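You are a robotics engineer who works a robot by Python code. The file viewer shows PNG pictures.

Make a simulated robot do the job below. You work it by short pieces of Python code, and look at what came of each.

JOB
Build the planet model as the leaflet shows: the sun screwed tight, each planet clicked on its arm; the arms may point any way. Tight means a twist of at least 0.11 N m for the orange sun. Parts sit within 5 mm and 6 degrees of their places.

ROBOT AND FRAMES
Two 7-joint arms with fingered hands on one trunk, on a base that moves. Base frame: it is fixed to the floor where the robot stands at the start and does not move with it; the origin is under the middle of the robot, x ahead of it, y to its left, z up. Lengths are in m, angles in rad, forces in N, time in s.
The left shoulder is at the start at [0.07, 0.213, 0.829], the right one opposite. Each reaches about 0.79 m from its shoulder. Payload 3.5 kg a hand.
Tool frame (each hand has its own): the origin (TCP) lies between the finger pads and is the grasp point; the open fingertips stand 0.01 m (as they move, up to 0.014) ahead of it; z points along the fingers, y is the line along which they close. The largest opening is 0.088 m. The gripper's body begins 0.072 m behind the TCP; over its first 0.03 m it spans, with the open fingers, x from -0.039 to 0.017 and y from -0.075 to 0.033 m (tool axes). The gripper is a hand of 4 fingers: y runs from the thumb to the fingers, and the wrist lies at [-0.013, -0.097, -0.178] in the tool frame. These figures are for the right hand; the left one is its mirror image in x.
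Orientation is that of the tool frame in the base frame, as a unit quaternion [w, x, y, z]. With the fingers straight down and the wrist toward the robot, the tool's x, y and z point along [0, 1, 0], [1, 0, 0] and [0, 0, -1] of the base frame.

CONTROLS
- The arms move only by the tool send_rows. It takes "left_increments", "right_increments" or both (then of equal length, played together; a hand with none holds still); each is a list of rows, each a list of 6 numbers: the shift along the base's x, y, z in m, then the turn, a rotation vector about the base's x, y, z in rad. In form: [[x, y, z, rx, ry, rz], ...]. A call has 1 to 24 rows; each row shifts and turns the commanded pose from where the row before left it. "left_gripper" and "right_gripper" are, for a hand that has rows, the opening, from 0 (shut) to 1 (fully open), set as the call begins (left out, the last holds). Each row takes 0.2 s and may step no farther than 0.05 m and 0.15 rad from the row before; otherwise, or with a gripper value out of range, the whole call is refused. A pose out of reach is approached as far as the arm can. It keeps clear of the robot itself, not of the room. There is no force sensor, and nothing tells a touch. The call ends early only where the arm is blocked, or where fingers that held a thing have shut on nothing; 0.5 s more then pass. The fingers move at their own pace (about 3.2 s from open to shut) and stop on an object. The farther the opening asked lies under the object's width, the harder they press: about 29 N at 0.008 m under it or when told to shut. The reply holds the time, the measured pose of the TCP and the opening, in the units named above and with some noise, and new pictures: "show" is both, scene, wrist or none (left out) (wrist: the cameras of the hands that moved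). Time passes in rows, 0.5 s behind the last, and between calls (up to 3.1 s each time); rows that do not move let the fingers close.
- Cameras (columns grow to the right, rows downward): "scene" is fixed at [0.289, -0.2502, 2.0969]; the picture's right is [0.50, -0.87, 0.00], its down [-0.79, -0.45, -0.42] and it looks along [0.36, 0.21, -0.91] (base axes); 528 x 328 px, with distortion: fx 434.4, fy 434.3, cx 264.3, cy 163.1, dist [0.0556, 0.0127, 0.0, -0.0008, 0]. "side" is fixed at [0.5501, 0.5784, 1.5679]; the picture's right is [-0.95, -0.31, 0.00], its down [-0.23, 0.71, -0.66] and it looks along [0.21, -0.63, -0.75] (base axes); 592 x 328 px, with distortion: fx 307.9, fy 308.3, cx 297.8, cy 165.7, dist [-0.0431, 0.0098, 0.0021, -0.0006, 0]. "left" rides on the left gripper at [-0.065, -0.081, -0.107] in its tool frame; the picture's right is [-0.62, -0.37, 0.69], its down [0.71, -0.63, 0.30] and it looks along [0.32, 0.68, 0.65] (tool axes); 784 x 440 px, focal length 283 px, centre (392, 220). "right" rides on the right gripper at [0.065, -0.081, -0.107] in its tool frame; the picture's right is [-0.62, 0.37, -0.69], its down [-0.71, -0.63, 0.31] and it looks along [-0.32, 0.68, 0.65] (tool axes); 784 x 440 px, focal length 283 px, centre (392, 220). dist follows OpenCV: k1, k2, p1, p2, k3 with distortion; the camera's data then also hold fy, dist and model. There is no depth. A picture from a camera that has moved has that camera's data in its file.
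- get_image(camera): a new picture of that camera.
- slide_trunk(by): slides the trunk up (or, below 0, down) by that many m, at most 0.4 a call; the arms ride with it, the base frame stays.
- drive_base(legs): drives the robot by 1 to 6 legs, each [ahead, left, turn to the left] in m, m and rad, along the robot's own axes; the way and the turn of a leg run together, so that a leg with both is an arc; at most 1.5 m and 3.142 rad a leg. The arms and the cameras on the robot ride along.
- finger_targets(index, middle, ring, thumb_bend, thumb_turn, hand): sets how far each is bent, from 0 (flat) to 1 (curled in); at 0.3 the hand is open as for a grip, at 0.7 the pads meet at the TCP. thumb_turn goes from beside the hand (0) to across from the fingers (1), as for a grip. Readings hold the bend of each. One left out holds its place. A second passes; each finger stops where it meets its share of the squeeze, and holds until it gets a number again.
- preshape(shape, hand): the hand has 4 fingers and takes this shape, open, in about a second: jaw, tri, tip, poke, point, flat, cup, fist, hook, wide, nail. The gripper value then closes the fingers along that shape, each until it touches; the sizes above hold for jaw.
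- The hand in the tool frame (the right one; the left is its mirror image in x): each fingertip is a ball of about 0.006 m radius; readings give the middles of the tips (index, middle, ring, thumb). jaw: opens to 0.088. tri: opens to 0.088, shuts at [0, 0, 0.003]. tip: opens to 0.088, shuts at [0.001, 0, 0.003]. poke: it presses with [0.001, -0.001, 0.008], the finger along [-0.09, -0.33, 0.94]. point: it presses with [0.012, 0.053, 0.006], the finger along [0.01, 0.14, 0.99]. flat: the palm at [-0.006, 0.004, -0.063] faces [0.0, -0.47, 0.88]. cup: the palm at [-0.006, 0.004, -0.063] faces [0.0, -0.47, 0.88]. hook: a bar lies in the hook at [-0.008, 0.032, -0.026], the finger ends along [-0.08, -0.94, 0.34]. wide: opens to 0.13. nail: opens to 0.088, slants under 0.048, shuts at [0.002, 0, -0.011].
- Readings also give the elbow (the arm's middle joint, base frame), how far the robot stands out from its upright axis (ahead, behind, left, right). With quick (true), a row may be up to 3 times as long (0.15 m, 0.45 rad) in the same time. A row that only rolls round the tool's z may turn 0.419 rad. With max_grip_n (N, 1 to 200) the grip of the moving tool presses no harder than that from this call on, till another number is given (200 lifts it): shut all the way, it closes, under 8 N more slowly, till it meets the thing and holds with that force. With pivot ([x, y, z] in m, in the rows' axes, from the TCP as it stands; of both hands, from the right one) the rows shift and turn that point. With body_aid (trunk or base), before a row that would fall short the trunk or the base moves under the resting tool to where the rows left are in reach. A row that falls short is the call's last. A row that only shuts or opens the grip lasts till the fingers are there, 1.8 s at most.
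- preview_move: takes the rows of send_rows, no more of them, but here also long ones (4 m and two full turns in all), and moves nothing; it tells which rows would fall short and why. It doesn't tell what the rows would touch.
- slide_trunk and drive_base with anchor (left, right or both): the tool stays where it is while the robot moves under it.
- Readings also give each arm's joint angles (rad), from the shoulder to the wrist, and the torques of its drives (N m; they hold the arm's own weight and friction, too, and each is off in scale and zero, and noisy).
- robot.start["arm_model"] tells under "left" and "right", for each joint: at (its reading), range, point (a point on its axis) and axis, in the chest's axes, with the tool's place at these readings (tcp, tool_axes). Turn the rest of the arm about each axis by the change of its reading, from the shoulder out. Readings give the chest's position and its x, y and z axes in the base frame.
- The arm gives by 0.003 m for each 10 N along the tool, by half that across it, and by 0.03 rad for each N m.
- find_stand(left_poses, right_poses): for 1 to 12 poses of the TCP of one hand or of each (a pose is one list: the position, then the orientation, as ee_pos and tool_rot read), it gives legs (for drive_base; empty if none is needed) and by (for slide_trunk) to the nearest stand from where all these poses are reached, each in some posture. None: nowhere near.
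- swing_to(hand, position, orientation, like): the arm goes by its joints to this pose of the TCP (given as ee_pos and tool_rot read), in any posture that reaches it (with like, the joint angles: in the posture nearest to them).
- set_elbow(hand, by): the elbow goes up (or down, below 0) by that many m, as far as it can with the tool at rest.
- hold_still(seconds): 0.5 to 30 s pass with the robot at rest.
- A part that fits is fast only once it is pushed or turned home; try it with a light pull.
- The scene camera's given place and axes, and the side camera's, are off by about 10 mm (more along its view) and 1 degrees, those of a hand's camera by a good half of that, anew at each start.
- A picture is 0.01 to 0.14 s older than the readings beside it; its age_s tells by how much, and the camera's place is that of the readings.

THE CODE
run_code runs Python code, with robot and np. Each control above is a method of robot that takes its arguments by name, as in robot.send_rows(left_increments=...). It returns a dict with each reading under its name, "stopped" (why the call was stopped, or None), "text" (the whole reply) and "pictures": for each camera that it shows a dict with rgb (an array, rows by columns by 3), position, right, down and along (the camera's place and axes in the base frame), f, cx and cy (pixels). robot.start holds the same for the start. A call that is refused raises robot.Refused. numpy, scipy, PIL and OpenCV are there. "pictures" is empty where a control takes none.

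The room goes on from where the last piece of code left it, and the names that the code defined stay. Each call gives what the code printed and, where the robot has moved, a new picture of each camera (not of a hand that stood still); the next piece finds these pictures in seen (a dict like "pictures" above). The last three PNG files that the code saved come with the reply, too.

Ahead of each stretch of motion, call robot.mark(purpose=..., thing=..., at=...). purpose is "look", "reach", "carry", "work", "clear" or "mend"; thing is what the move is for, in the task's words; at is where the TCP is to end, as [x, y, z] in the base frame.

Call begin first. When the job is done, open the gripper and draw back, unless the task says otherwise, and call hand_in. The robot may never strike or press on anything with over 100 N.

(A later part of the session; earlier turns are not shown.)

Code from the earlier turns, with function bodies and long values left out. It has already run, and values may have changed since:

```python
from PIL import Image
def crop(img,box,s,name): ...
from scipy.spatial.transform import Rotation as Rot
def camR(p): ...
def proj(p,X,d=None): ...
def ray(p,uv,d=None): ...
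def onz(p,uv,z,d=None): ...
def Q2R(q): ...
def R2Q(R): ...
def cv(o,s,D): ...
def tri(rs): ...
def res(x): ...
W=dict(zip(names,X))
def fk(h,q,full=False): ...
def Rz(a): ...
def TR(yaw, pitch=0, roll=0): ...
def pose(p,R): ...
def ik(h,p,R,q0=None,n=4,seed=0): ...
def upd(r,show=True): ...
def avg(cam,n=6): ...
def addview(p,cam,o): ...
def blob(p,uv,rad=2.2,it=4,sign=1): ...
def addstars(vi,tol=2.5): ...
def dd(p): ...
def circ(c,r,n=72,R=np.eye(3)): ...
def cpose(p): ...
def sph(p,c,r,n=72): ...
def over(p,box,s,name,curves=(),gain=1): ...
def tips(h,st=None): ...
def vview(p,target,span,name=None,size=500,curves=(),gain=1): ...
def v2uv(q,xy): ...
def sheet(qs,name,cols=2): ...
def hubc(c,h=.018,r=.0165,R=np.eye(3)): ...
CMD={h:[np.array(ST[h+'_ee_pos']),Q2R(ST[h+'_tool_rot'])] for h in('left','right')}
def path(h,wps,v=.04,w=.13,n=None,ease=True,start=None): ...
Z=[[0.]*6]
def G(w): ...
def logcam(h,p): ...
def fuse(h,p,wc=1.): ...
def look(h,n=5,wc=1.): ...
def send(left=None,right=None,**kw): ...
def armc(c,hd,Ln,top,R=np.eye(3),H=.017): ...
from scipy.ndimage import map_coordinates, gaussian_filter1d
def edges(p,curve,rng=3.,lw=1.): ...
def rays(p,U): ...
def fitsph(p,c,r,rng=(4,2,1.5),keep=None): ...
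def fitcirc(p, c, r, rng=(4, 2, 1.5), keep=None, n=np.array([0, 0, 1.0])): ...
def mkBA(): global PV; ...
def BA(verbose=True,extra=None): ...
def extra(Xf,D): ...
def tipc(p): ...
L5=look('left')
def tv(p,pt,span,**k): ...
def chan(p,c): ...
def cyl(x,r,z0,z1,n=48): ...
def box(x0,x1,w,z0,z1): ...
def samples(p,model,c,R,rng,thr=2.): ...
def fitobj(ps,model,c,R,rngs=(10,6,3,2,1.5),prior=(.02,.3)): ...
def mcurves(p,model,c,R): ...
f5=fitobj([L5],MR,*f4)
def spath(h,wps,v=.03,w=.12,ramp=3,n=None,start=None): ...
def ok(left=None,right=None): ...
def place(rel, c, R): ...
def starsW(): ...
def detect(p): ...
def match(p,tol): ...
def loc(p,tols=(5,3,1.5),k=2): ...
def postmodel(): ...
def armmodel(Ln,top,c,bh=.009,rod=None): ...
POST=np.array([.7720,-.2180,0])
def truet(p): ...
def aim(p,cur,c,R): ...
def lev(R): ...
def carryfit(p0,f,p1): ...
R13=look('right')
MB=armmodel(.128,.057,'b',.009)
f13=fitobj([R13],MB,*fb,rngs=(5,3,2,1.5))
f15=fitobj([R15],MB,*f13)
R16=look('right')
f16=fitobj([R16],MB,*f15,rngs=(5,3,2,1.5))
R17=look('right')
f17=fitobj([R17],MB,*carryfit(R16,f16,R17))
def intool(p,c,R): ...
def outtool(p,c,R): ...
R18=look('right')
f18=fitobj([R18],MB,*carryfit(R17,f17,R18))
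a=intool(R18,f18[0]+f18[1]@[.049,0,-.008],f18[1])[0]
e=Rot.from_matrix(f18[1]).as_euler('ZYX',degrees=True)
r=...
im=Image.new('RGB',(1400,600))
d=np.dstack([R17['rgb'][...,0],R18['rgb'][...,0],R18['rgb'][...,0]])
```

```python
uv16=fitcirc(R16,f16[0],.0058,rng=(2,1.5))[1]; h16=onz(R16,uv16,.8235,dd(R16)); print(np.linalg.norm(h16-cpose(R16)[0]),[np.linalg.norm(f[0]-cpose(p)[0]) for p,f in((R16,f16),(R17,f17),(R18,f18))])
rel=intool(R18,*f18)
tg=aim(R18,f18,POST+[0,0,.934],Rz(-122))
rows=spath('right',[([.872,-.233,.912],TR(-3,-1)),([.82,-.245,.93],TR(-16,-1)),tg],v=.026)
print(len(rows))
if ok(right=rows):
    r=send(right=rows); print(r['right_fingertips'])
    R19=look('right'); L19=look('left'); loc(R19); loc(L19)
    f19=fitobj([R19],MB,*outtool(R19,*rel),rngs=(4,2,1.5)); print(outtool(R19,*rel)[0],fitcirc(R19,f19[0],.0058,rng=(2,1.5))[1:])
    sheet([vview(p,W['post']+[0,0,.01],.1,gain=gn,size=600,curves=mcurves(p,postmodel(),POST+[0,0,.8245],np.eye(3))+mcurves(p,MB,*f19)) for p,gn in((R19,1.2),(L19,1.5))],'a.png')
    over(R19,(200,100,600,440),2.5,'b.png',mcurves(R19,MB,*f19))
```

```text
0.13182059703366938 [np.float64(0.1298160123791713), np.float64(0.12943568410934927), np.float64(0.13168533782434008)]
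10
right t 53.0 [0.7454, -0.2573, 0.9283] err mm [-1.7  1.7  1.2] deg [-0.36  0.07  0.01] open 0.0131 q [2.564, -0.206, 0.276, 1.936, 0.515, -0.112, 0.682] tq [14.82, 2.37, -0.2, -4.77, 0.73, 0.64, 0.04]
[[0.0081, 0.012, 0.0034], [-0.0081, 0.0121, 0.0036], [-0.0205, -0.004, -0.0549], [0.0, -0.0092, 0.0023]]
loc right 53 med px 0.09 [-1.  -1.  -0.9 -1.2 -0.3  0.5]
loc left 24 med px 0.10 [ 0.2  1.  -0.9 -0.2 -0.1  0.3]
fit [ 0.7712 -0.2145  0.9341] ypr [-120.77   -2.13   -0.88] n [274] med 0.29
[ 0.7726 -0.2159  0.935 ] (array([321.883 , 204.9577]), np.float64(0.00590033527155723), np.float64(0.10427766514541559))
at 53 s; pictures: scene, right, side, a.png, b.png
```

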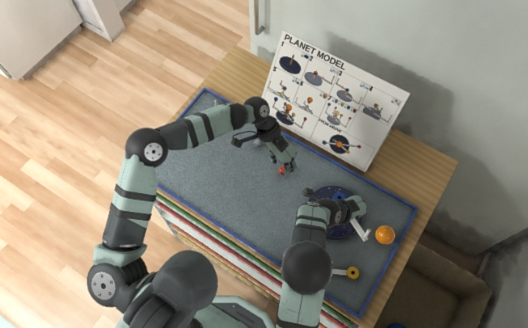

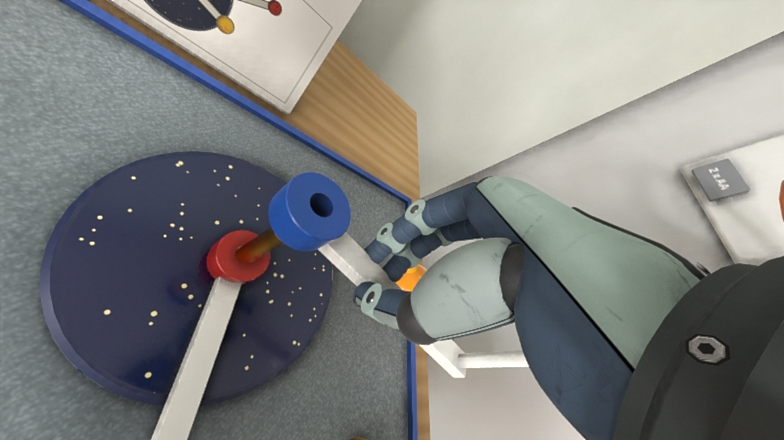

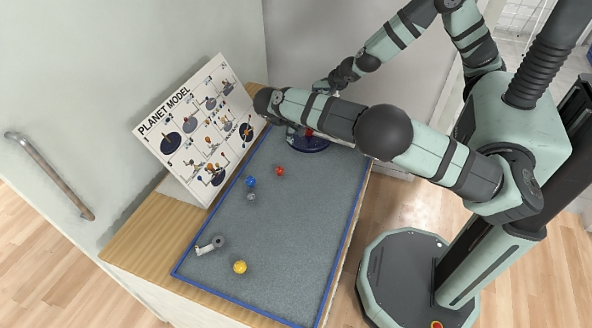

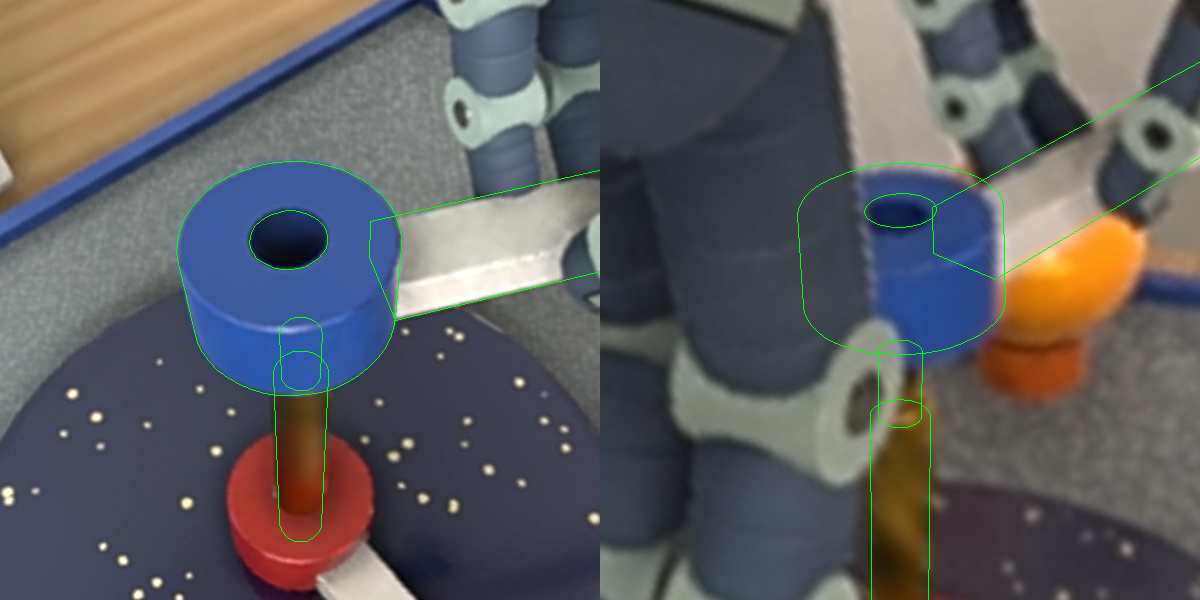

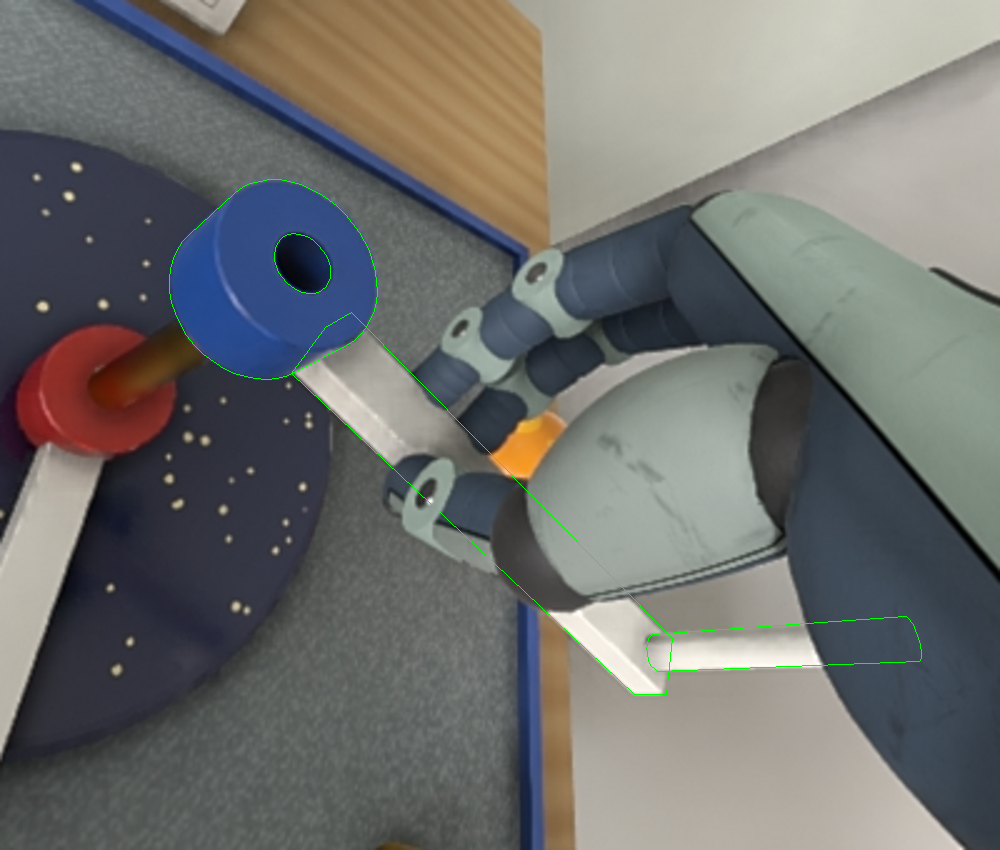

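```python
def holetri(ps,c):
    return tri([ray(p,fitcirc(p,c,.0058,rng=(2,1.5))[1],dd(p)) for p in ps])
def deeper(p,c,d): 
    t=cpose(p)[0]; return c+(c-t)/np.linalg.norm(c-t)*d
c1=holetri([R19,L19],f19[0]); c2=deeper(R19,f19[0],.0017); print(c1,c2)
f19=((c1+c2)/2,f19[1]); Rl=lev(f19[1])
a1=aim(R19,f19,POST+[0,0,.927],Rl); a2=aim(R19,f19,POST+[0,0,.913],Rl)
r=send(right=path('right',[a1],n=2)+path('right',[a2],n=3,start=a1)); print(r['right_fingertips'])
R20=look('right'); L20=look('left'); loc(R20); loc(L20)
f20=fitobj([R20],MB,*carryfit(R19,f19,R20),rngs=(5,3,2,1.5)); f20=(deeper(R20,f20[0],.0017),f20[1]); print(f20[0])
sheet([vview(p,W['post'],.08,gain=gn,size=600,curves=mcurves(p,MB,*f20)) for p,gn in((R20,1.3),(L20,1.5))],'a.png')
```

```text
[ 0.7728 -0.2161  0.932 ] [ 0.772  -0.2153  0.9329]
right t 54.2 [0.7451, -0.2609, 0.9063] err mm [-1.8  0.3  0.4] deg [-0.15  0.05  0.05] open 0.0127 q [2.51, -0.195, 0.262, 1.963, 0.506, -0.003, 0.728] tq [15.72, 1.88, -0.05, -4.8, 0.87, 0.65, 0.03]
[[0.0081, 0.012, 0.0034], [-0.0081, 0.0121, 0.0036], [-0.0205, -0.004, -0.0549], [0.0007, -0.0094, 0.0017]]
loc right 48 med px 0.09 [-1.2 -1.1 -0.7 -1.3 -0.2  0.4]
loc left 23 med px 0.09 [ 0.2  1.  -0.8 -0.3 -0.2 -0. ]
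fit [ 0.7718 -0.2183  0.9155] ypr [-120.99    2.3    -0.19] n [276] med 0.26
[ 0.7726 -0.2191  0.9142]
at 54 s; pictures: scene, right, side, a.png
```

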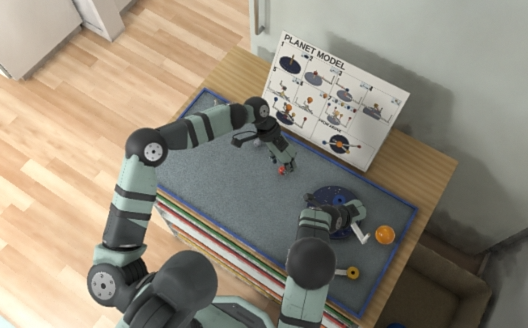

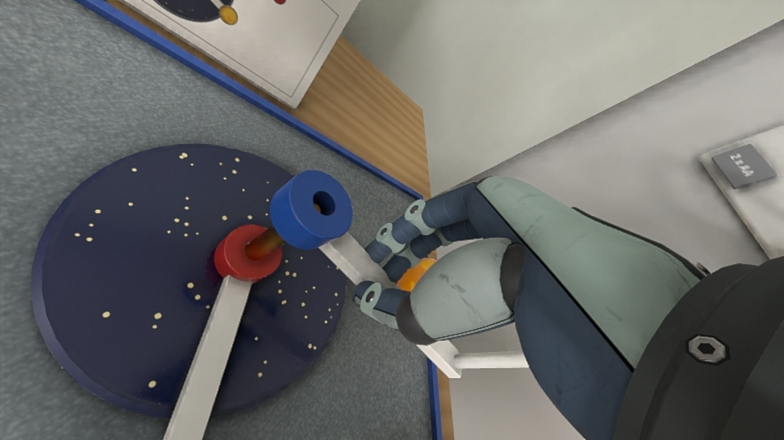

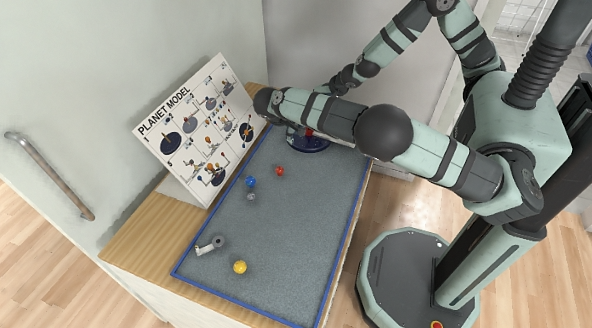

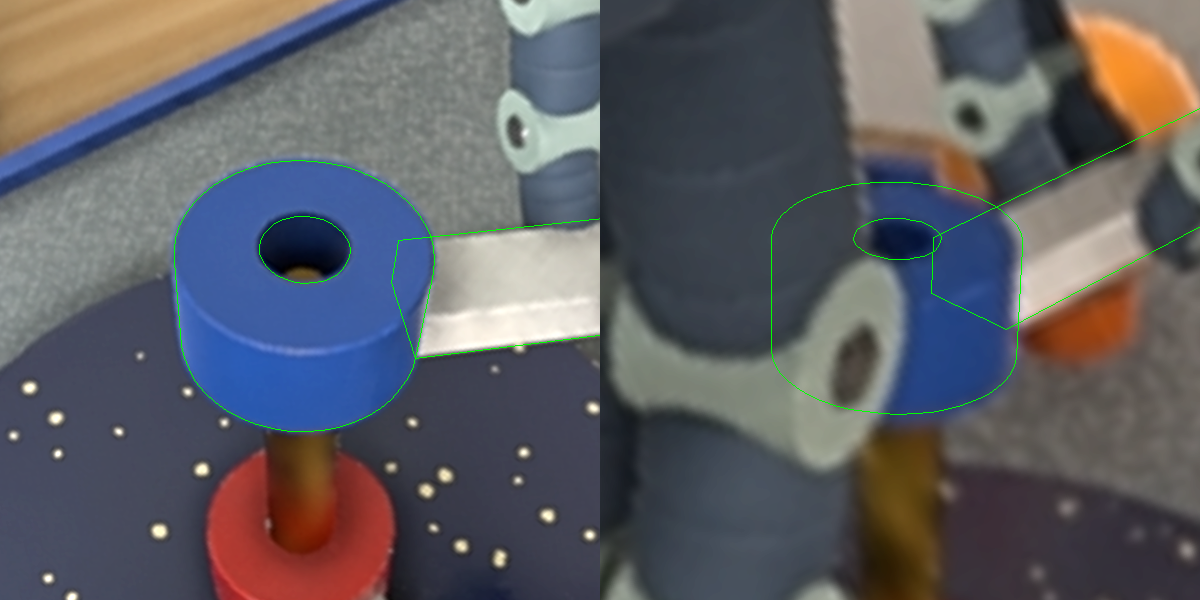

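```python
def half(Ra,f=.5): 
    Rl=lev(Ra); return Rot.from_rotvec(Rot.from_matrix(Rl@Ra.T).as_rotvec()*f).as_matrix()@Ra
Rl=half(f20[1]); o=np.array([.0002,-.0003,0]); a1=aim(R20,f20,POST+o+[0,0,.911],Rl); a2=aim(R20,f20,POST+o+[0,0,.898],Rl)
r=send(right=path('right',[a1],n=1)+path('right',[a2],n=3,ease=False,start=a1)); print(r['right_fingertips'])
R21=look('right'); loc(R21); pr=carryfit(R20,f20,R21)
f21=fitobj([R21],MB[:3],*pr,rngs=(8,5,3,2,1.5)); f21=(deeper(R21,f21[0],.0017),f21[1]); print(f21[0],pr[0])
if abs(f21[0][2]-pr[0][2])<.003:
    r=send(right=spath('right',[(CMD['right'][0]+[0,0,.8575-f21[0][2]],None)],v=.011,ramp=2)); print(r['right_fingertips'])
R22=look('right'); L22=look('left'); loc(R22); loc(L22)
f22=fitobj([R22],MB[:3],*carryfit(R21,f21,R22),rngs=(5,3,2,1.5))
sheet([vview(p,POST+[0,0,.86],.1,gain=gn,size=600,curves=[circ(POST+[0,0,.8577],.0167)]) for p,gn in((R22,1.3),(L22,1.5))],'a.png')
```

```text
right t 56.1 [0.7444, -0.2593, 0.8913] err mm [-2.   1.2  0.7] deg [-0.25 -0.31  0.02] open 0.0126 q [2.447, -0.169, 0.305, 1.948, 0.586, 0.031, 0.716] tq [15.3, 2.52, -0.37, -4.14, 1.24, 0.32, -0.04]
[[0.0085, 0.01, 0.0035], [-0.0081, 0.0121, 0.0036], [-0.0205, -0.004, -0.0549], [0.0007, -0.0094, 0.0017]]
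loc right 45 med px 0.11 [-0.9 -0.7  0.3 -0.6 -0.1 -0.9]
fit [ 0.7702 -0.2171  0.8997] ypr [-119.38    1.98    0.48] n [229] med 0.19
[ 0.771  -0.2178  0.8984] [ 0.7721 -0.2185  0.8979]
right t 58.3 [0.7455, -0.2629, 0.8558] err mm [-0.9 -2.4  6.1] deg [-1.32 -0.52 -0.1 ] open 0.0028 q [2.344, -0.201, 0.283, 1.925, 0.604, 0.105, 0.757] tq [15.66, 2.23, 0.57, -3.07, 0.44, 0.39, 0.07]
STOPPED stopped in row 5 (right hand): the held thing left the tool; the commanded pose is now the measured one
t: 58.3
left_ee_pos: [0.7604, -0.0311, 0.9718]
left_tool_rot: [0.003, 0.996, -0.085, -0.001]
left_opening: 0.0299
left_shape: tri
left_bend: [0.57, 0.57, 0.95, 0.55, 1.0]
left_fingertips: [[-0.0082, 0.0206, 0.0028], [0.0072, 0.0201, 0.0029], [0.0212, -0.006, -0.047], [0.0005, -0.0207, 0.0019]]
left_joint angles: [2.159, 0.293, 0.703, 1.258, 0.145, -1.049, -1.648]
left_joint torques: [16.66, -0.07, 4.61, -4.26, -0.68, 0.02, 0.07]
left_elbow: [0.5327, 0.1888, 1.2403]
right_ee_pos: [0.7455, -0.2629, 0.8558]
right_tool_rot: [0.038, 0.869, 0.493, 0.01]
right_opening: 0.0028
right_shape: tri
right_bend: [0.7, 0.71, 1.0, 0.73, 1.0]
right_fingertips: [[0.0068, 0.0054, 0.0028], [-0.0079, 0.0023, 0.002], [-0.0205, -0.004, -0.0549], [0.0006, -0.0034, 0.0006]]
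right_joint angles: [2.344, -0.201, 0.283, 1.925, 0.604, 0.105, 0.757]
right_joint torques: [15.66, 2.23, 0.57, -3.07, 0.44, 0.39, 0.07]
right_elbow: [0.5052, -0.2371, 1.2801]
right joints allow a turn about the tool's z of: [1.396, -4.538]
trunk travel left (down, up): [-0.662, 0.178]
robot x, y, heading: [0.2073, -0.0908, -0.008]
stands out: [0.62, 0.265, 0.357, 0.275]
chest position: [0.2151, -0.0901, 1.0981]
chest axes: [[1.0, -0.0029, -0.0037], [0.0029, 1.0, -0.0005], [0.0037, 0.0005, 1.0]]
stopped in row 5 (right hand): the held thing left the tool; the commanded pose is now the measured one
[[0.0068, 0.0054, 0.0028], [-0.0079, 0.0023, 0.002], [-0.0205, -0.004, -0.0549], [0.0006, -0.0034, 0.0006]]
loc right 42 med px 0.13 [-0.7 -1.8 -0.4 -0.2 -0.8 -0.1]
loc left 24 med px 0.13 [ 0.4  1.1 -0.8 -0.5 -0.4 -0.8]
fit [ 0.7684 -0.2175  0.8701] ypr [-118.      3.1    -1.04] n [90] med 0.50
at 58 s; pictures: scene, right, side, a.png
```

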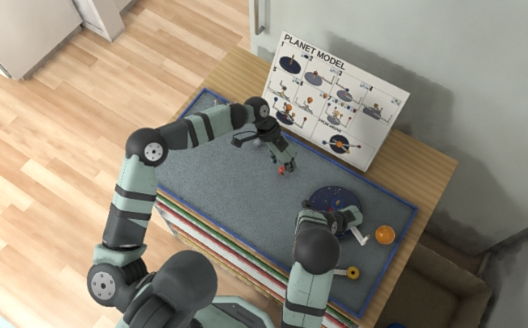

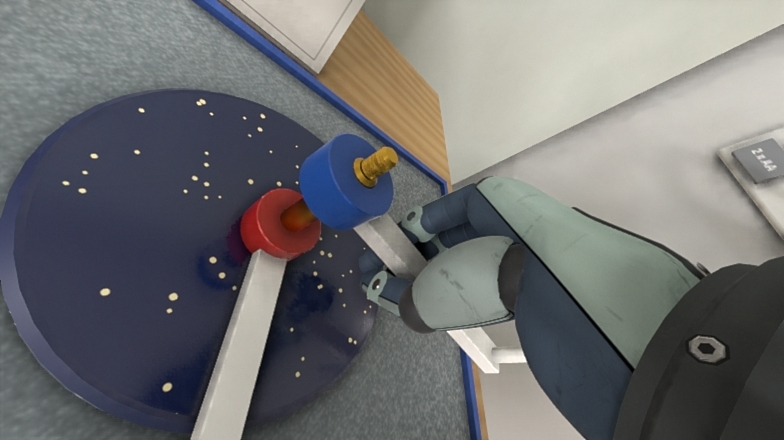

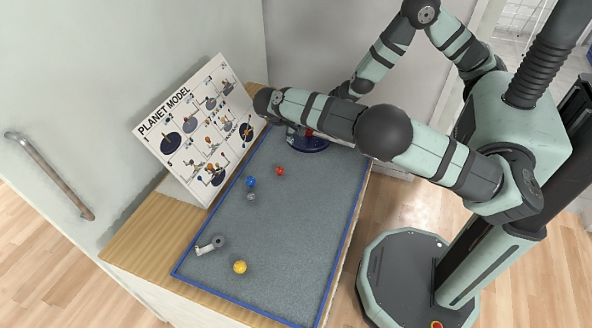

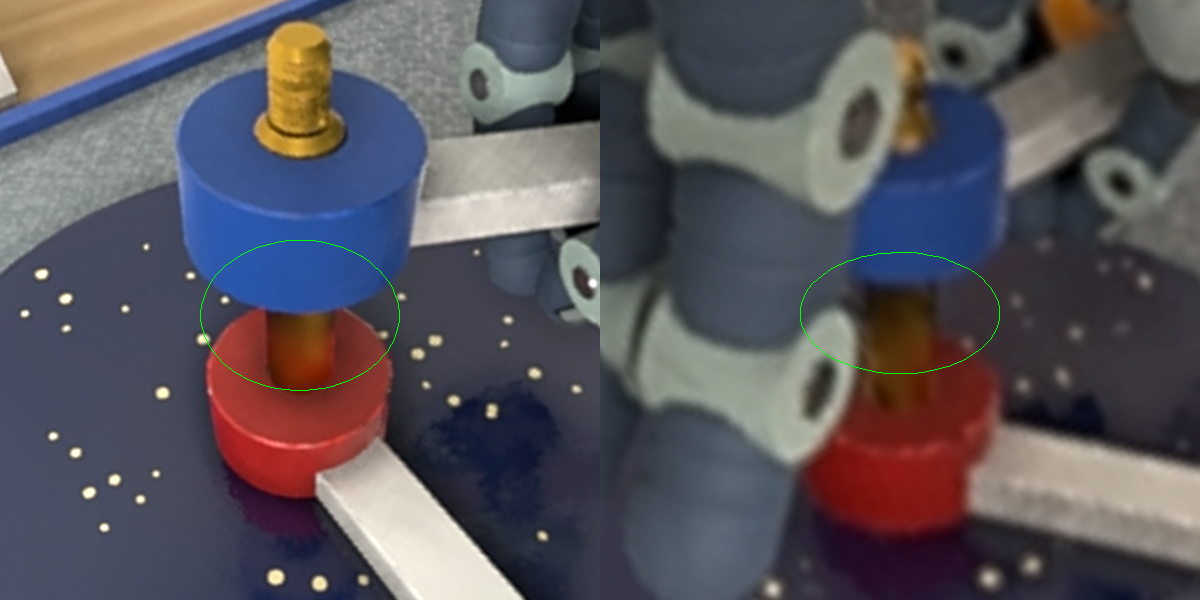

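```python
robot.mark(purpose='mend',thing='blue arm',at=[.772,-.218,.854])
r=send(right=Z,rg=G(.052)); print(r['right_fingertips'])
R23=look('right'); loc(R23)
f23=fitobj([R23],MB[:3],POST+[0,0,.892],Rz(-120)@Rot.from_euler('y',2,degrees=True).as_matrix(),rngs=(8,5,3,2,1.5)); f23=(deeper(R23,f23[0],.0015),f23[1]); print(f23[0],truet(R23)[0])
over(R23,(200,100,600,440),2.5,'b.png',mcurves(R23,MB,*f23))
def cmdfor(p,T,Rt):
    T0,Ra=truet(p); return p['cmd'][0]+np.array(T)-T0,Rt@Ra.T@p['cmd'][1]
```

```text
right t 59.5 [0.7454, -0.2622, 0.859] err mm [-0.1  0.7  3.2] deg [ 0.01 -0.26  0.01] open 0.0518 q [2.346, -0.201, 0.284, 1.925, 0.606, 0.103, 0.759] tq [13.79, 1.75, 0.17, -2.71, 0.49, -0.25, 0.03]
[[0.0071, 0.0322, 0.0041], [-0.0068, 0.0318, 0.0022], [-0.0215, -0.0064, -0.0456], [0.0, -0.0332, 0.0024]]
loc right 44 med px 0.12 [-0.7 -1.8 -1.1 -0.4 -1.4  0.3]
fit [ 0.7706 -0.217   0.8942] ypr [-120.66    1.14    1.29] n [189] med 0.19
[ 0.7715 -0.2178  0.8933] [ 0.7464 -0.2602  0.8588]
at 59 s; pictures: scene, right, side, b.png
```

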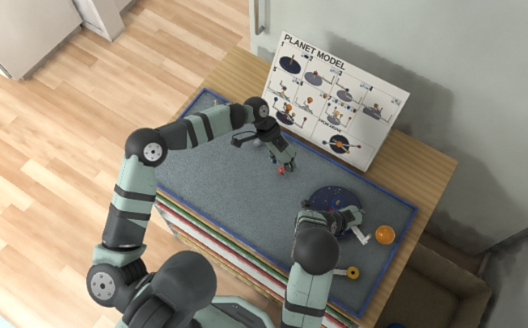

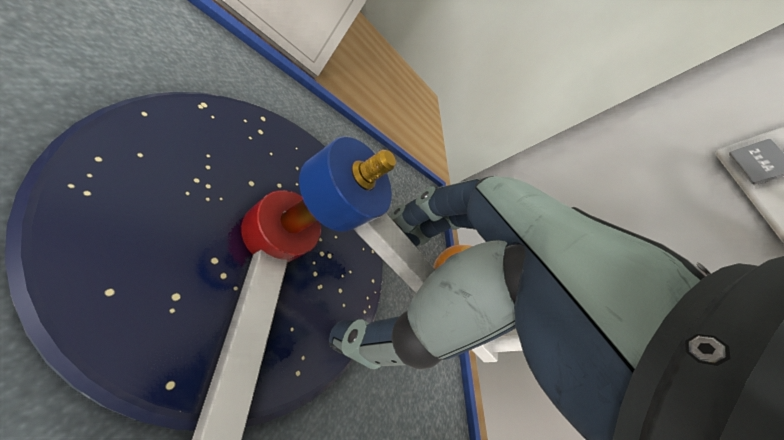

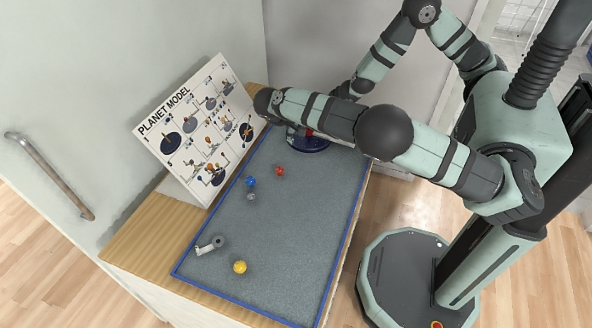

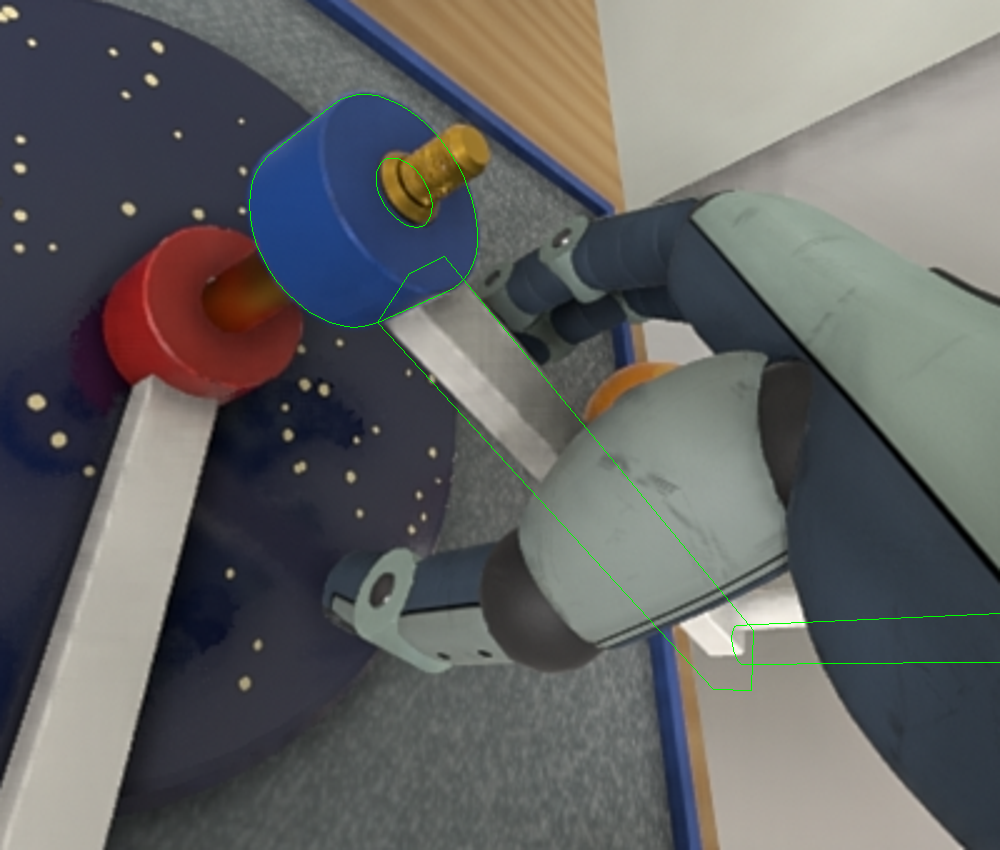

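```python
CMD['right'][0]=np.array([.7458,-.2613,.8588]); R23['cmd']=(CMD['right'][0].copy(),CMD['right'][1].copy())
tg=cmdfor(R23,POST+[0,0,.888],TR(-28))
rows=spath('right',[(CMD['right'][0]+[.003,.004,.022],TR(-29)),tg],v=.015,ramp=2)
r=send(right=rows)
r=send(right=Z,rg=0,max_grip_n=12); print(r['right_fingertips'])
R24=look('right'); loc(R24); print(truet(R24)[0])
r=send(right=path('right',[(CMD['right'][0]+[0,0,-.008],None)],n=3,ease=False)); print(r['right_fingertips'])
R25=look('right'); loc(R25); print(truet(R25)[0])
sheet([vview(p,POST+[0,0,.875],.1,size=600) for p in(R24,R25)],'a.png')
```

```text
right t 61.1 [0.7707, -0.2196, 0.8848] err mm [-0.7 -0.5 -3.2] deg [ 0.37 -0.05 -0.13] open 0.0519 q [2.377, -0.202, 0.332, 1.77, 0.553, -0.094, 0.651] tq [16.12, 2.02, 0.33, -5.23, 0.63, 0.62, 0.03]
right t 63.0 [0.7712, -0.2187, 0.8848] err mm [-0.2  0.4 -3.2] deg [ 0.47  0.01 -0.13] open 0.0251 q [2.375, -0.202, 0.33, 1.768, 0.552, -0.093, 0.651] tq [16.92, 2.1, 0.28, -5.07, 0.76, 0.39, -0.01]
[[0.0083, 0.0184, 0.0044], [-0.0079, 0.018, 0.0024], [-0.0206, -0.0058, -0.0499], [0.0015, -0.022, 0.0031]]
loc right 36 med px 0.07 [-2.1 -0.4  1.2  0.1 -0.7 -0.3]
[ 0.7718 -0.2175  0.8841]
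right t 64.1 [0.7719, -0.2203, 0.877] err mm [ 0.5 -1.2 -3. ] deg [ 0.47  0.01 -0.13] open 0.0255 q [2.356, -0.204, 0.325, 1.765, 0.55, -0.075, 0.654] tq [16.14, 2.0, -0.02, -4.76, 1.19, 0.21, 0.0]
[[0.0083, 0.0184, 0.0044], [-0.0079, 0.018, 0.0024], [-0.0206, -0.0038, -0.0552], [0.0002, -0.022, 0.0032]]
loc right 34 med px 0.11 [-1.7 -0.9  0.8  0.  -0.9  0.2]
[ 0.7722 -0.2182  0.8769]
at 64 s; pictures: scene, right, side, a.png
```

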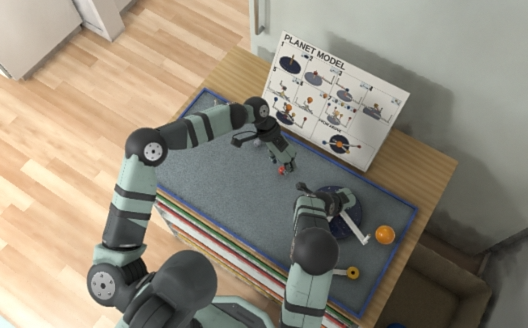

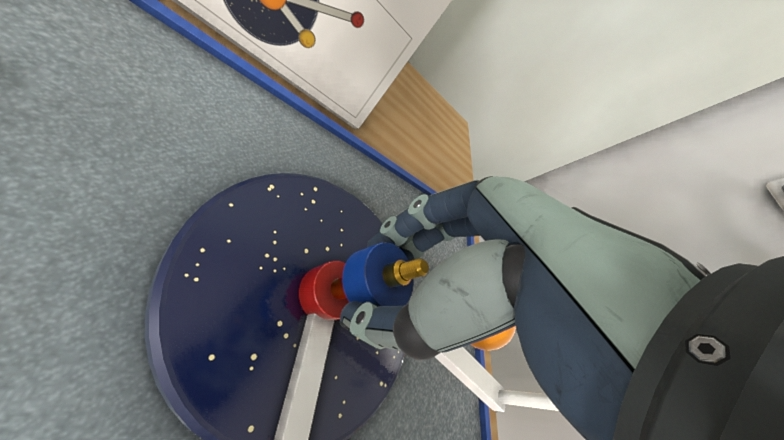

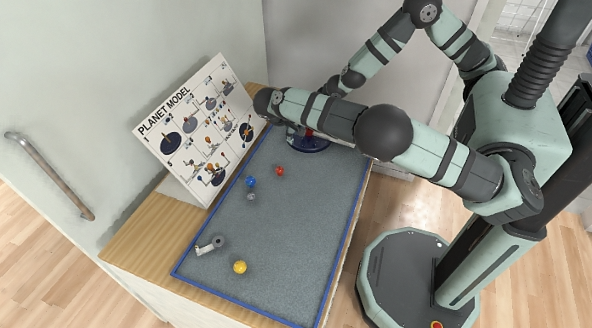

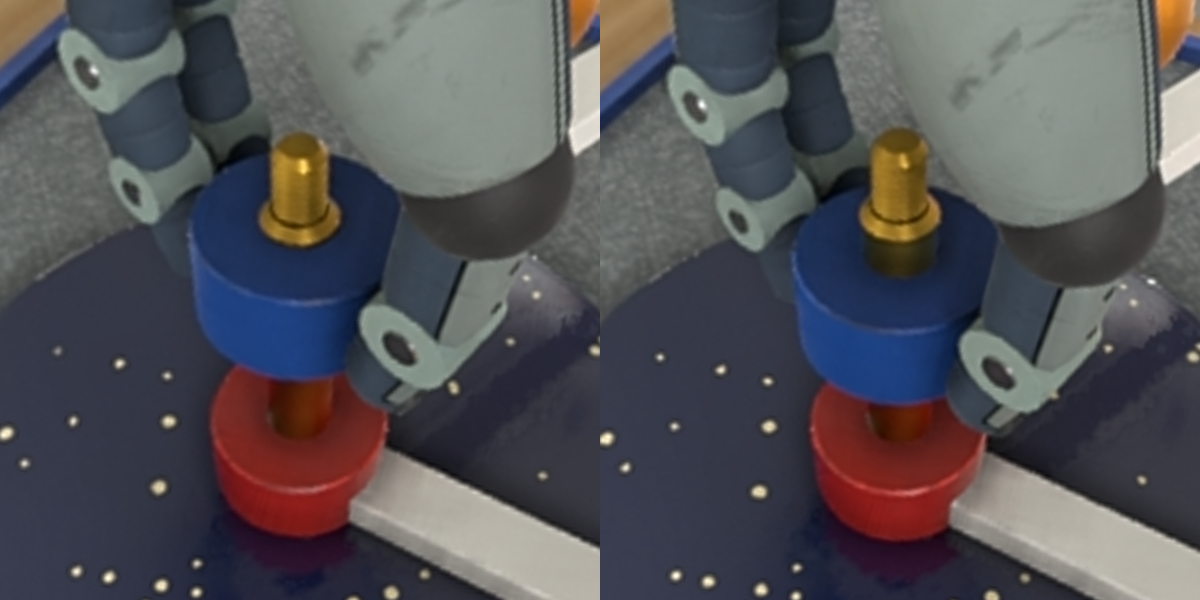

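```python
robot.mark(purpose='carry',thing='blue arm',at=[.772,-.218,.849])
r=send(right=spath('right',[(CMD['right'][0]+[0,0,-.0285],Rz(-11)@CMD['right'][1])],v=.007,ramp=2)); print(r['right_fingertips'])
R26=look('right'); loc(R26); print(truet(R26)[0]); L26=look('left'); loc(L26)
sheet([vview(p,POST+[0,0,.86],.1,size=600,gain=gn,curves=[circ(POST+[0,0,.8577],.0167)]) for p,gn in((R26,1),(L26,1.6))],'a.png')
```

```text
right t 65.7 [0.7708, -0.22, 0.8508] err mm [-0.6 -0.9 -0.7] deg [ 0.51 -0.15  0.1 ] open 0.0252 q [2.232, -0.22, 0.382, 1.665, 0.721, -0.127, 0.798] tq [15.84, 1.92, 0.21, -4.15, 0.79, 0.1, -0.04]
[[0.0062, 0.0182, 0.0043], [-0.0073, 0.0166, 0.0029], [-0.0207, -0.0031, -0.0561], [0.0007, -0.0221, 0.0036]]
loc right 32 med px 0.11 [-1.5 -1.2  0.8 -0.5 -0.7  0.1]
[ 0.7722 -0.2184  0.8494]
loc left 15 med px 0.12 [ 0.2  1.  -0.9 -0.6 -0.1 -0.6]
at 66 s; pictures: scene, right, side, a.png
```

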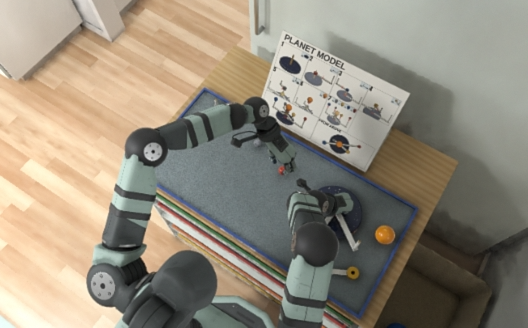

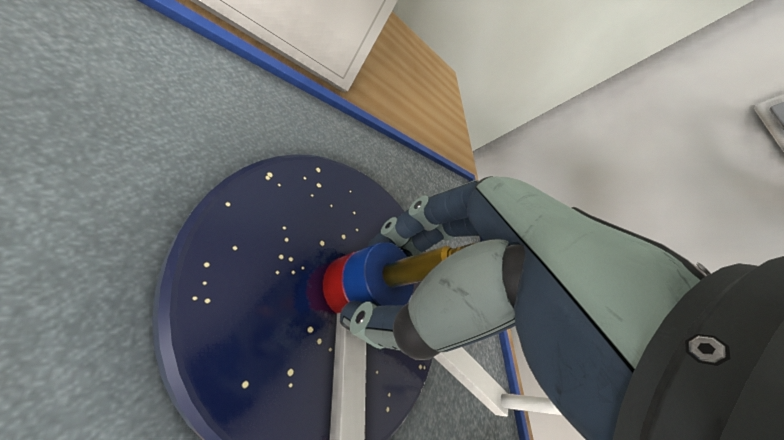

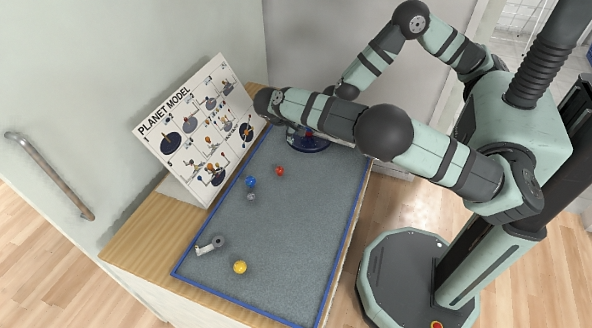

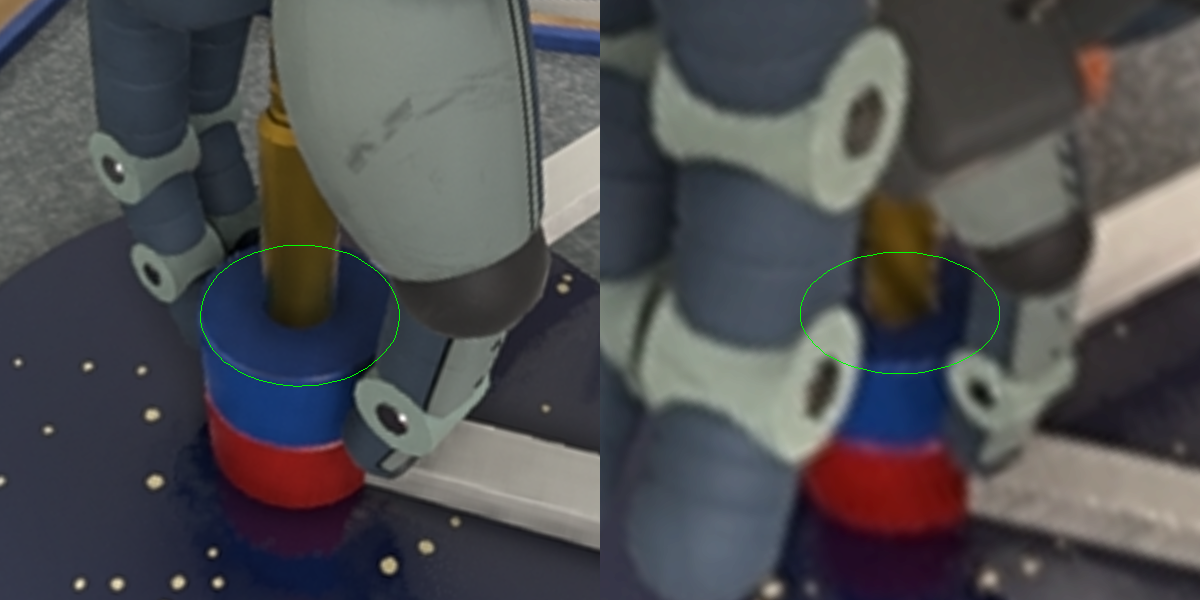

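```python
def zprofile(p,ax,r,z0=.815,z1=.92,da=0):
    t=cpose(p)[0]; d=(t-ax)*[1,1,0]; d/=np.linalg.norm(d); zs=np.arange(z0,z1,.0001); out=0
    for a in (-12,-6,0,6,12):
        u=proj(p,ax*[1,1,0]+Rz(a+da)@d*r+np.outer(zs,[0,0,1]),dd(p)); out=out+np.stack([map_coordinates(p['rgb'][...,k].astype(float),[u[:,1]-.5,u[:,0]-.5],order=1) for k in range(3)],1)/5
    g=np.linalg.norm(gaussian_filter1d(out,3,axis=0,order=1),axis=1)
    from scipy.signal import find_peaks
    i,_=find_peaks(g,height=.6); return [(round(zs[k],4),round(g[k],1)) for k in i]
print(zprofile(R26,POST,.0167,z1=.865,da=-10)); print(zprofile(R23,POST,.0167,z1=.90,da=-20))
```

```text
[(np.float64(0.8231), np.float64(3.5)), (np.float64(0.8409), np.float64(4.4)), (np.float64(0.8418), np.float64(5.1)), (np.float64(0.8584), np.float64(1.7)), (np.float64(0.8597), np.float64(2.3))]
[(np.float64(0.8232), np.float64(4.2)), (np.float64(0.8402), np.float64(6.1)), (np.float64(0.842), np.float64(5.9)), (np.float64(0.8572), np.float64(0.8)), (np.float64(0.8721), np.float64(0.8)), (np.float64(0.8758), np.float64(6.0)), (np.float64(0.8935), np.float64(2.3)), (np.float64(0.8946), np.float64(2.6))]
at 66 s; pictures: none, as the robot has not moved
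```

```python
HH=.018
def armmodel(Ln,top,c,bh=.01):
    return [(cyl(0,.0167,-HH,0),c,0),(box(.015,Ln+.007,.007,-HH,-HH+bh),'w',0),(cyl(Ln,.004,-HH+bh,top-.007),'g',0),(circ([0,0,0],.0059,32)[:-1],'k',1)]
MR=armmodel(.163,.077,'r'); MB=armmodel(.128,.059,'b'); MY=armmodel(.0905,.041,'y'); MG=armmodel(.055,.023,'g')
fitobj([R16],MB,*f16,rngs=(3,2,1.5)); fitobj([L5],MR,*f5,rngs=(3,2,1.5))
CMD['right'][0]=CMD['right'][0]+[.0005,.0007,-.003]
robot.mark(purpose='clear',thing='blue arm',at=[.772,-.218,.94])
r=send(right=Z,rg=G(.05))
hy=np.degrees(np.arctan2(*(W['ypin']-W['yh'])[[1,0]])); print(hy,np.linalg.norm((W['ypin']-W['yh'])[:2]))
Ry=TR(hy-125,-1); YH=W['yh']*[1,1,0]
rows=spath('right',[(POST+[0,0,.92],TR(-38)),([.745,-.24,.955],TR(-32)),([.66,-.325,.95],TR(-16)),(YH+[0,0,.89],Ry),(YH+[0,0,.845],Ry)],v=.035,ramp=2)
print(len(rows))
robot.mark(purpose='reach',thing='yellow arm',at=[YH[0],YH[1],.817])
if ok(right=rows):
    r=send(right=rows); print(r['right_fingertips'],r['right_elbow'])
    R27=look('right'); loc(R27)
    f27=fitobj([R27],MY,W['yh'],Rz(hy),rngs=(5,3,2,1.5)); print(truet(R27)[0],W['yh'])
    over(R27,(100,100,500,440),2.5,'b.png',mcurves(R27,MY,*f27))
```

```text
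fit [ 0.8878 -0.1826  0.8239] ypr [-88.51   0.21   1.24] n [238] med 0.14
fit [0.6558 0.1638 0.8234] ypr [-117.23   -0.34    0.69] n [279] med 0.10
right t 67.3 [0.7723, -0.22, 0.8491] err mm [ 0.4 -1.6  0.6] deg [ 0.46 -0.04  0.2 ] open 0.0496 q [2.232, -0.22, 0.38, 1.665, 0.719, -0.126, 0.798] tq [18.3, 2.13, 0.68, -4.53, 0.8, 0.42, 0.0]
115.1677668400225 0.09073831416345589
12
right t 70.9 [0.6333, -0.3489, 0.8461] err mm [ 1.7 -3.4  1.1] deg [ 0.34  0.08 -0.14] open 0.0496 q [2.494, 0.424, 0.106, 2.416, 0.37, 0.604, -0.042] tq [12.08, -2.65, 2.04, -2.12, 0.06, 0.44, 0.04]
[[0.0066, 0.0315, 0.0029], [-0.007, 0.031, 0.0041], [-0.0208, -0.006, -0.0459], [0.0005, -0.032, 0.003]] [0.4647, -0.4215, 1.2975]
loc right 15 med px 0.08 [-0.3  0.3  1.  -0.2 -0.9 -0.1]
fit [ 0.6312 -0.3459  0.8235] ypr [114.56   0.01   0.36] n [310] med 0.35
[ 0.6328 -0.3478  0.8447] [ 0.6316 -0.3455  0.8233]
at 71 s; pictures: scene, right, side, b.png
```

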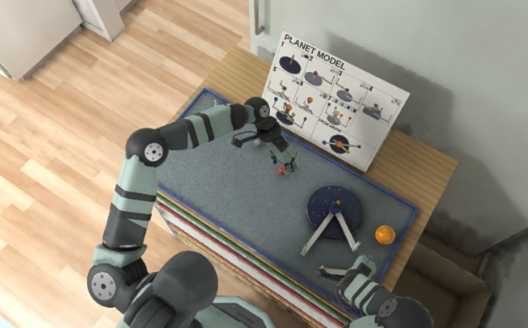

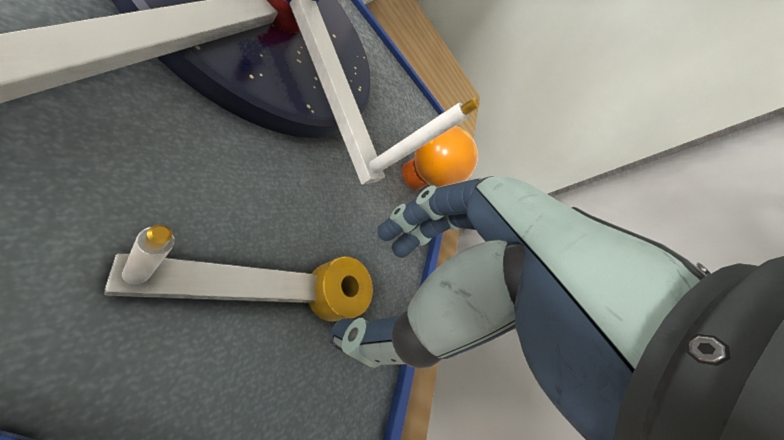

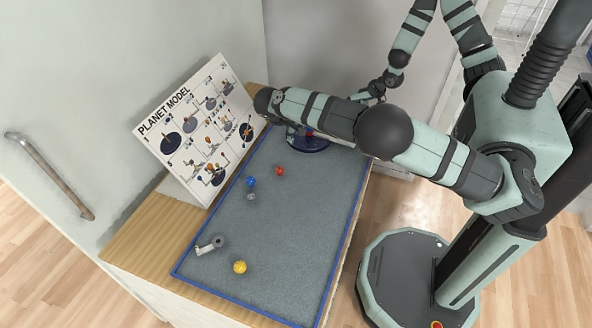

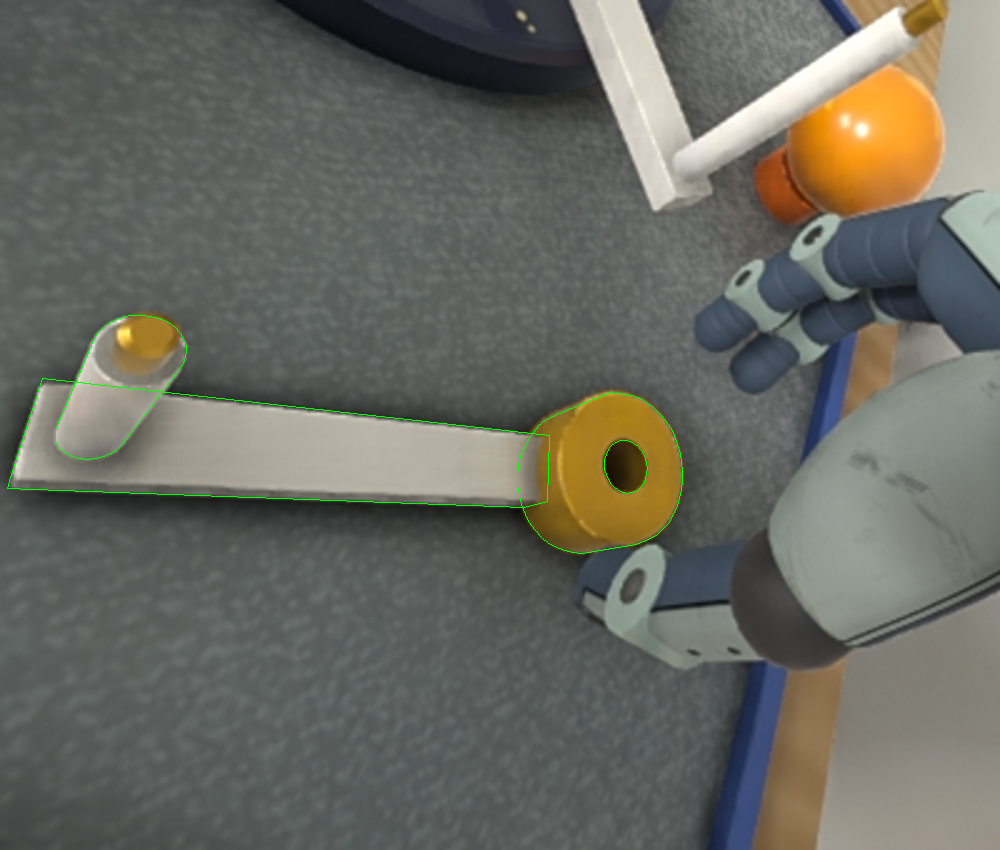

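```python
tg=cmdfor(R27,f27[0]*[1,1,0]+[0,0,.817],TR(-10,-1))
r=send(right=spath('right',[tg],v=.011,ramp=2),rg=G(.044))
r=send(right=Z,rg=0,max_grip_n=10); print(r['right_fingertips'])
R28=look('right'); loc(R28); f28=fitobj([R28],MY,*f27,rngs=(5,3,2,1.5))
robot.mark(purpose='carry',thing='yellow arm',at=[.772,-.218,.871])
r=send(right=path('right',[(CMD['right'][0]+[0,0,.012],None)],n=3)); print(r['right_fingertips'])
R29=look('right'); loc(R29); f29=fitobj([R29],MY,*carryfit(R28,f28,R29),rngs=(16,10,6,3,2,1.5))
for p,f in((R28,f28),(R29,f29)): print(intool(p,*f)[0])
over(R28,(60,140,460,400),2.5,'a.png',mcurves(R28,MY,*f28)); over(R29,(60,140,460,400),2.5,'b.png',mcurves(R29,MY,*f29))
```

```text
right t 72.2 [0.6295, -0.3457, 0.8181] err mm [-0.5 -2.1  0.8] deg [0.25 0.01 0.14] open 0.0432 q [2.375, 0.41, 0.119, 2.393, 0.356, 0.698, -0.03] tq [12.9, -1.56, 1.45, -0.68, -0.07, 0.16, -0.04]
right t 74.1 [0.6291, -0.3455, 0.8183] err mm [-0.9 -1.9  1. ] deg [0.25 0.01 0.14] open 0.0254 q [2.375, 0.41, 0.119, 2.393, 0.356, 0.696, -0.031] tq [12.26, -2.07, 1.51, -1.58, 0.07, 0.76, -0.01]
[[0.0064, 0.0158, 0.004], [-0.0082, 0.0175, 0.0031], [-0.021, -0.006, -0.0516], [0.0, -0.0228, 0.0019]]
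loc right 13 med px 0.08 [ 0.6 -0.4  0.9 -0.2 -1.4 -0.5]
fit [ 0.6287 -0.3463  0.8236] ypr [113.69  -0.02   0.47] n [291] med 0.25
right t 75.1 [0.631, -0.3456, 0.8286] err mm [ 1.  -2.  -0.7] deg [ 0.32 -0.08  0.14] open 0.0243 q [2.421, 0.405, 0.117, 2.409, 0.367, 0.668, -0.021] tq [13.22, -2.45, 1.93, -1.77, 0.06, 0.51, 0.04]
[[0.0085, 0.0161, 0.0037], [-0.0082, 0.0175, 0.0031], [-0.0208, -0.0037, -0.0549], [-0.0002, -0.0239, 0.0024]]
loc right 14 med px 0.09 [-0.3  0.5  0.3 -0.4 -0.9  0. ]
fit [ 0.6287 -0.3461  0.8336] ypr [114.31   1.75   1.22] n [293] med 0.28
[-0.0016 -0.0008 -0.0056]
[-0.0012 -0.001  -0.0051]
at 75 s; pictures: scene, right, side, a.png, b.png
```

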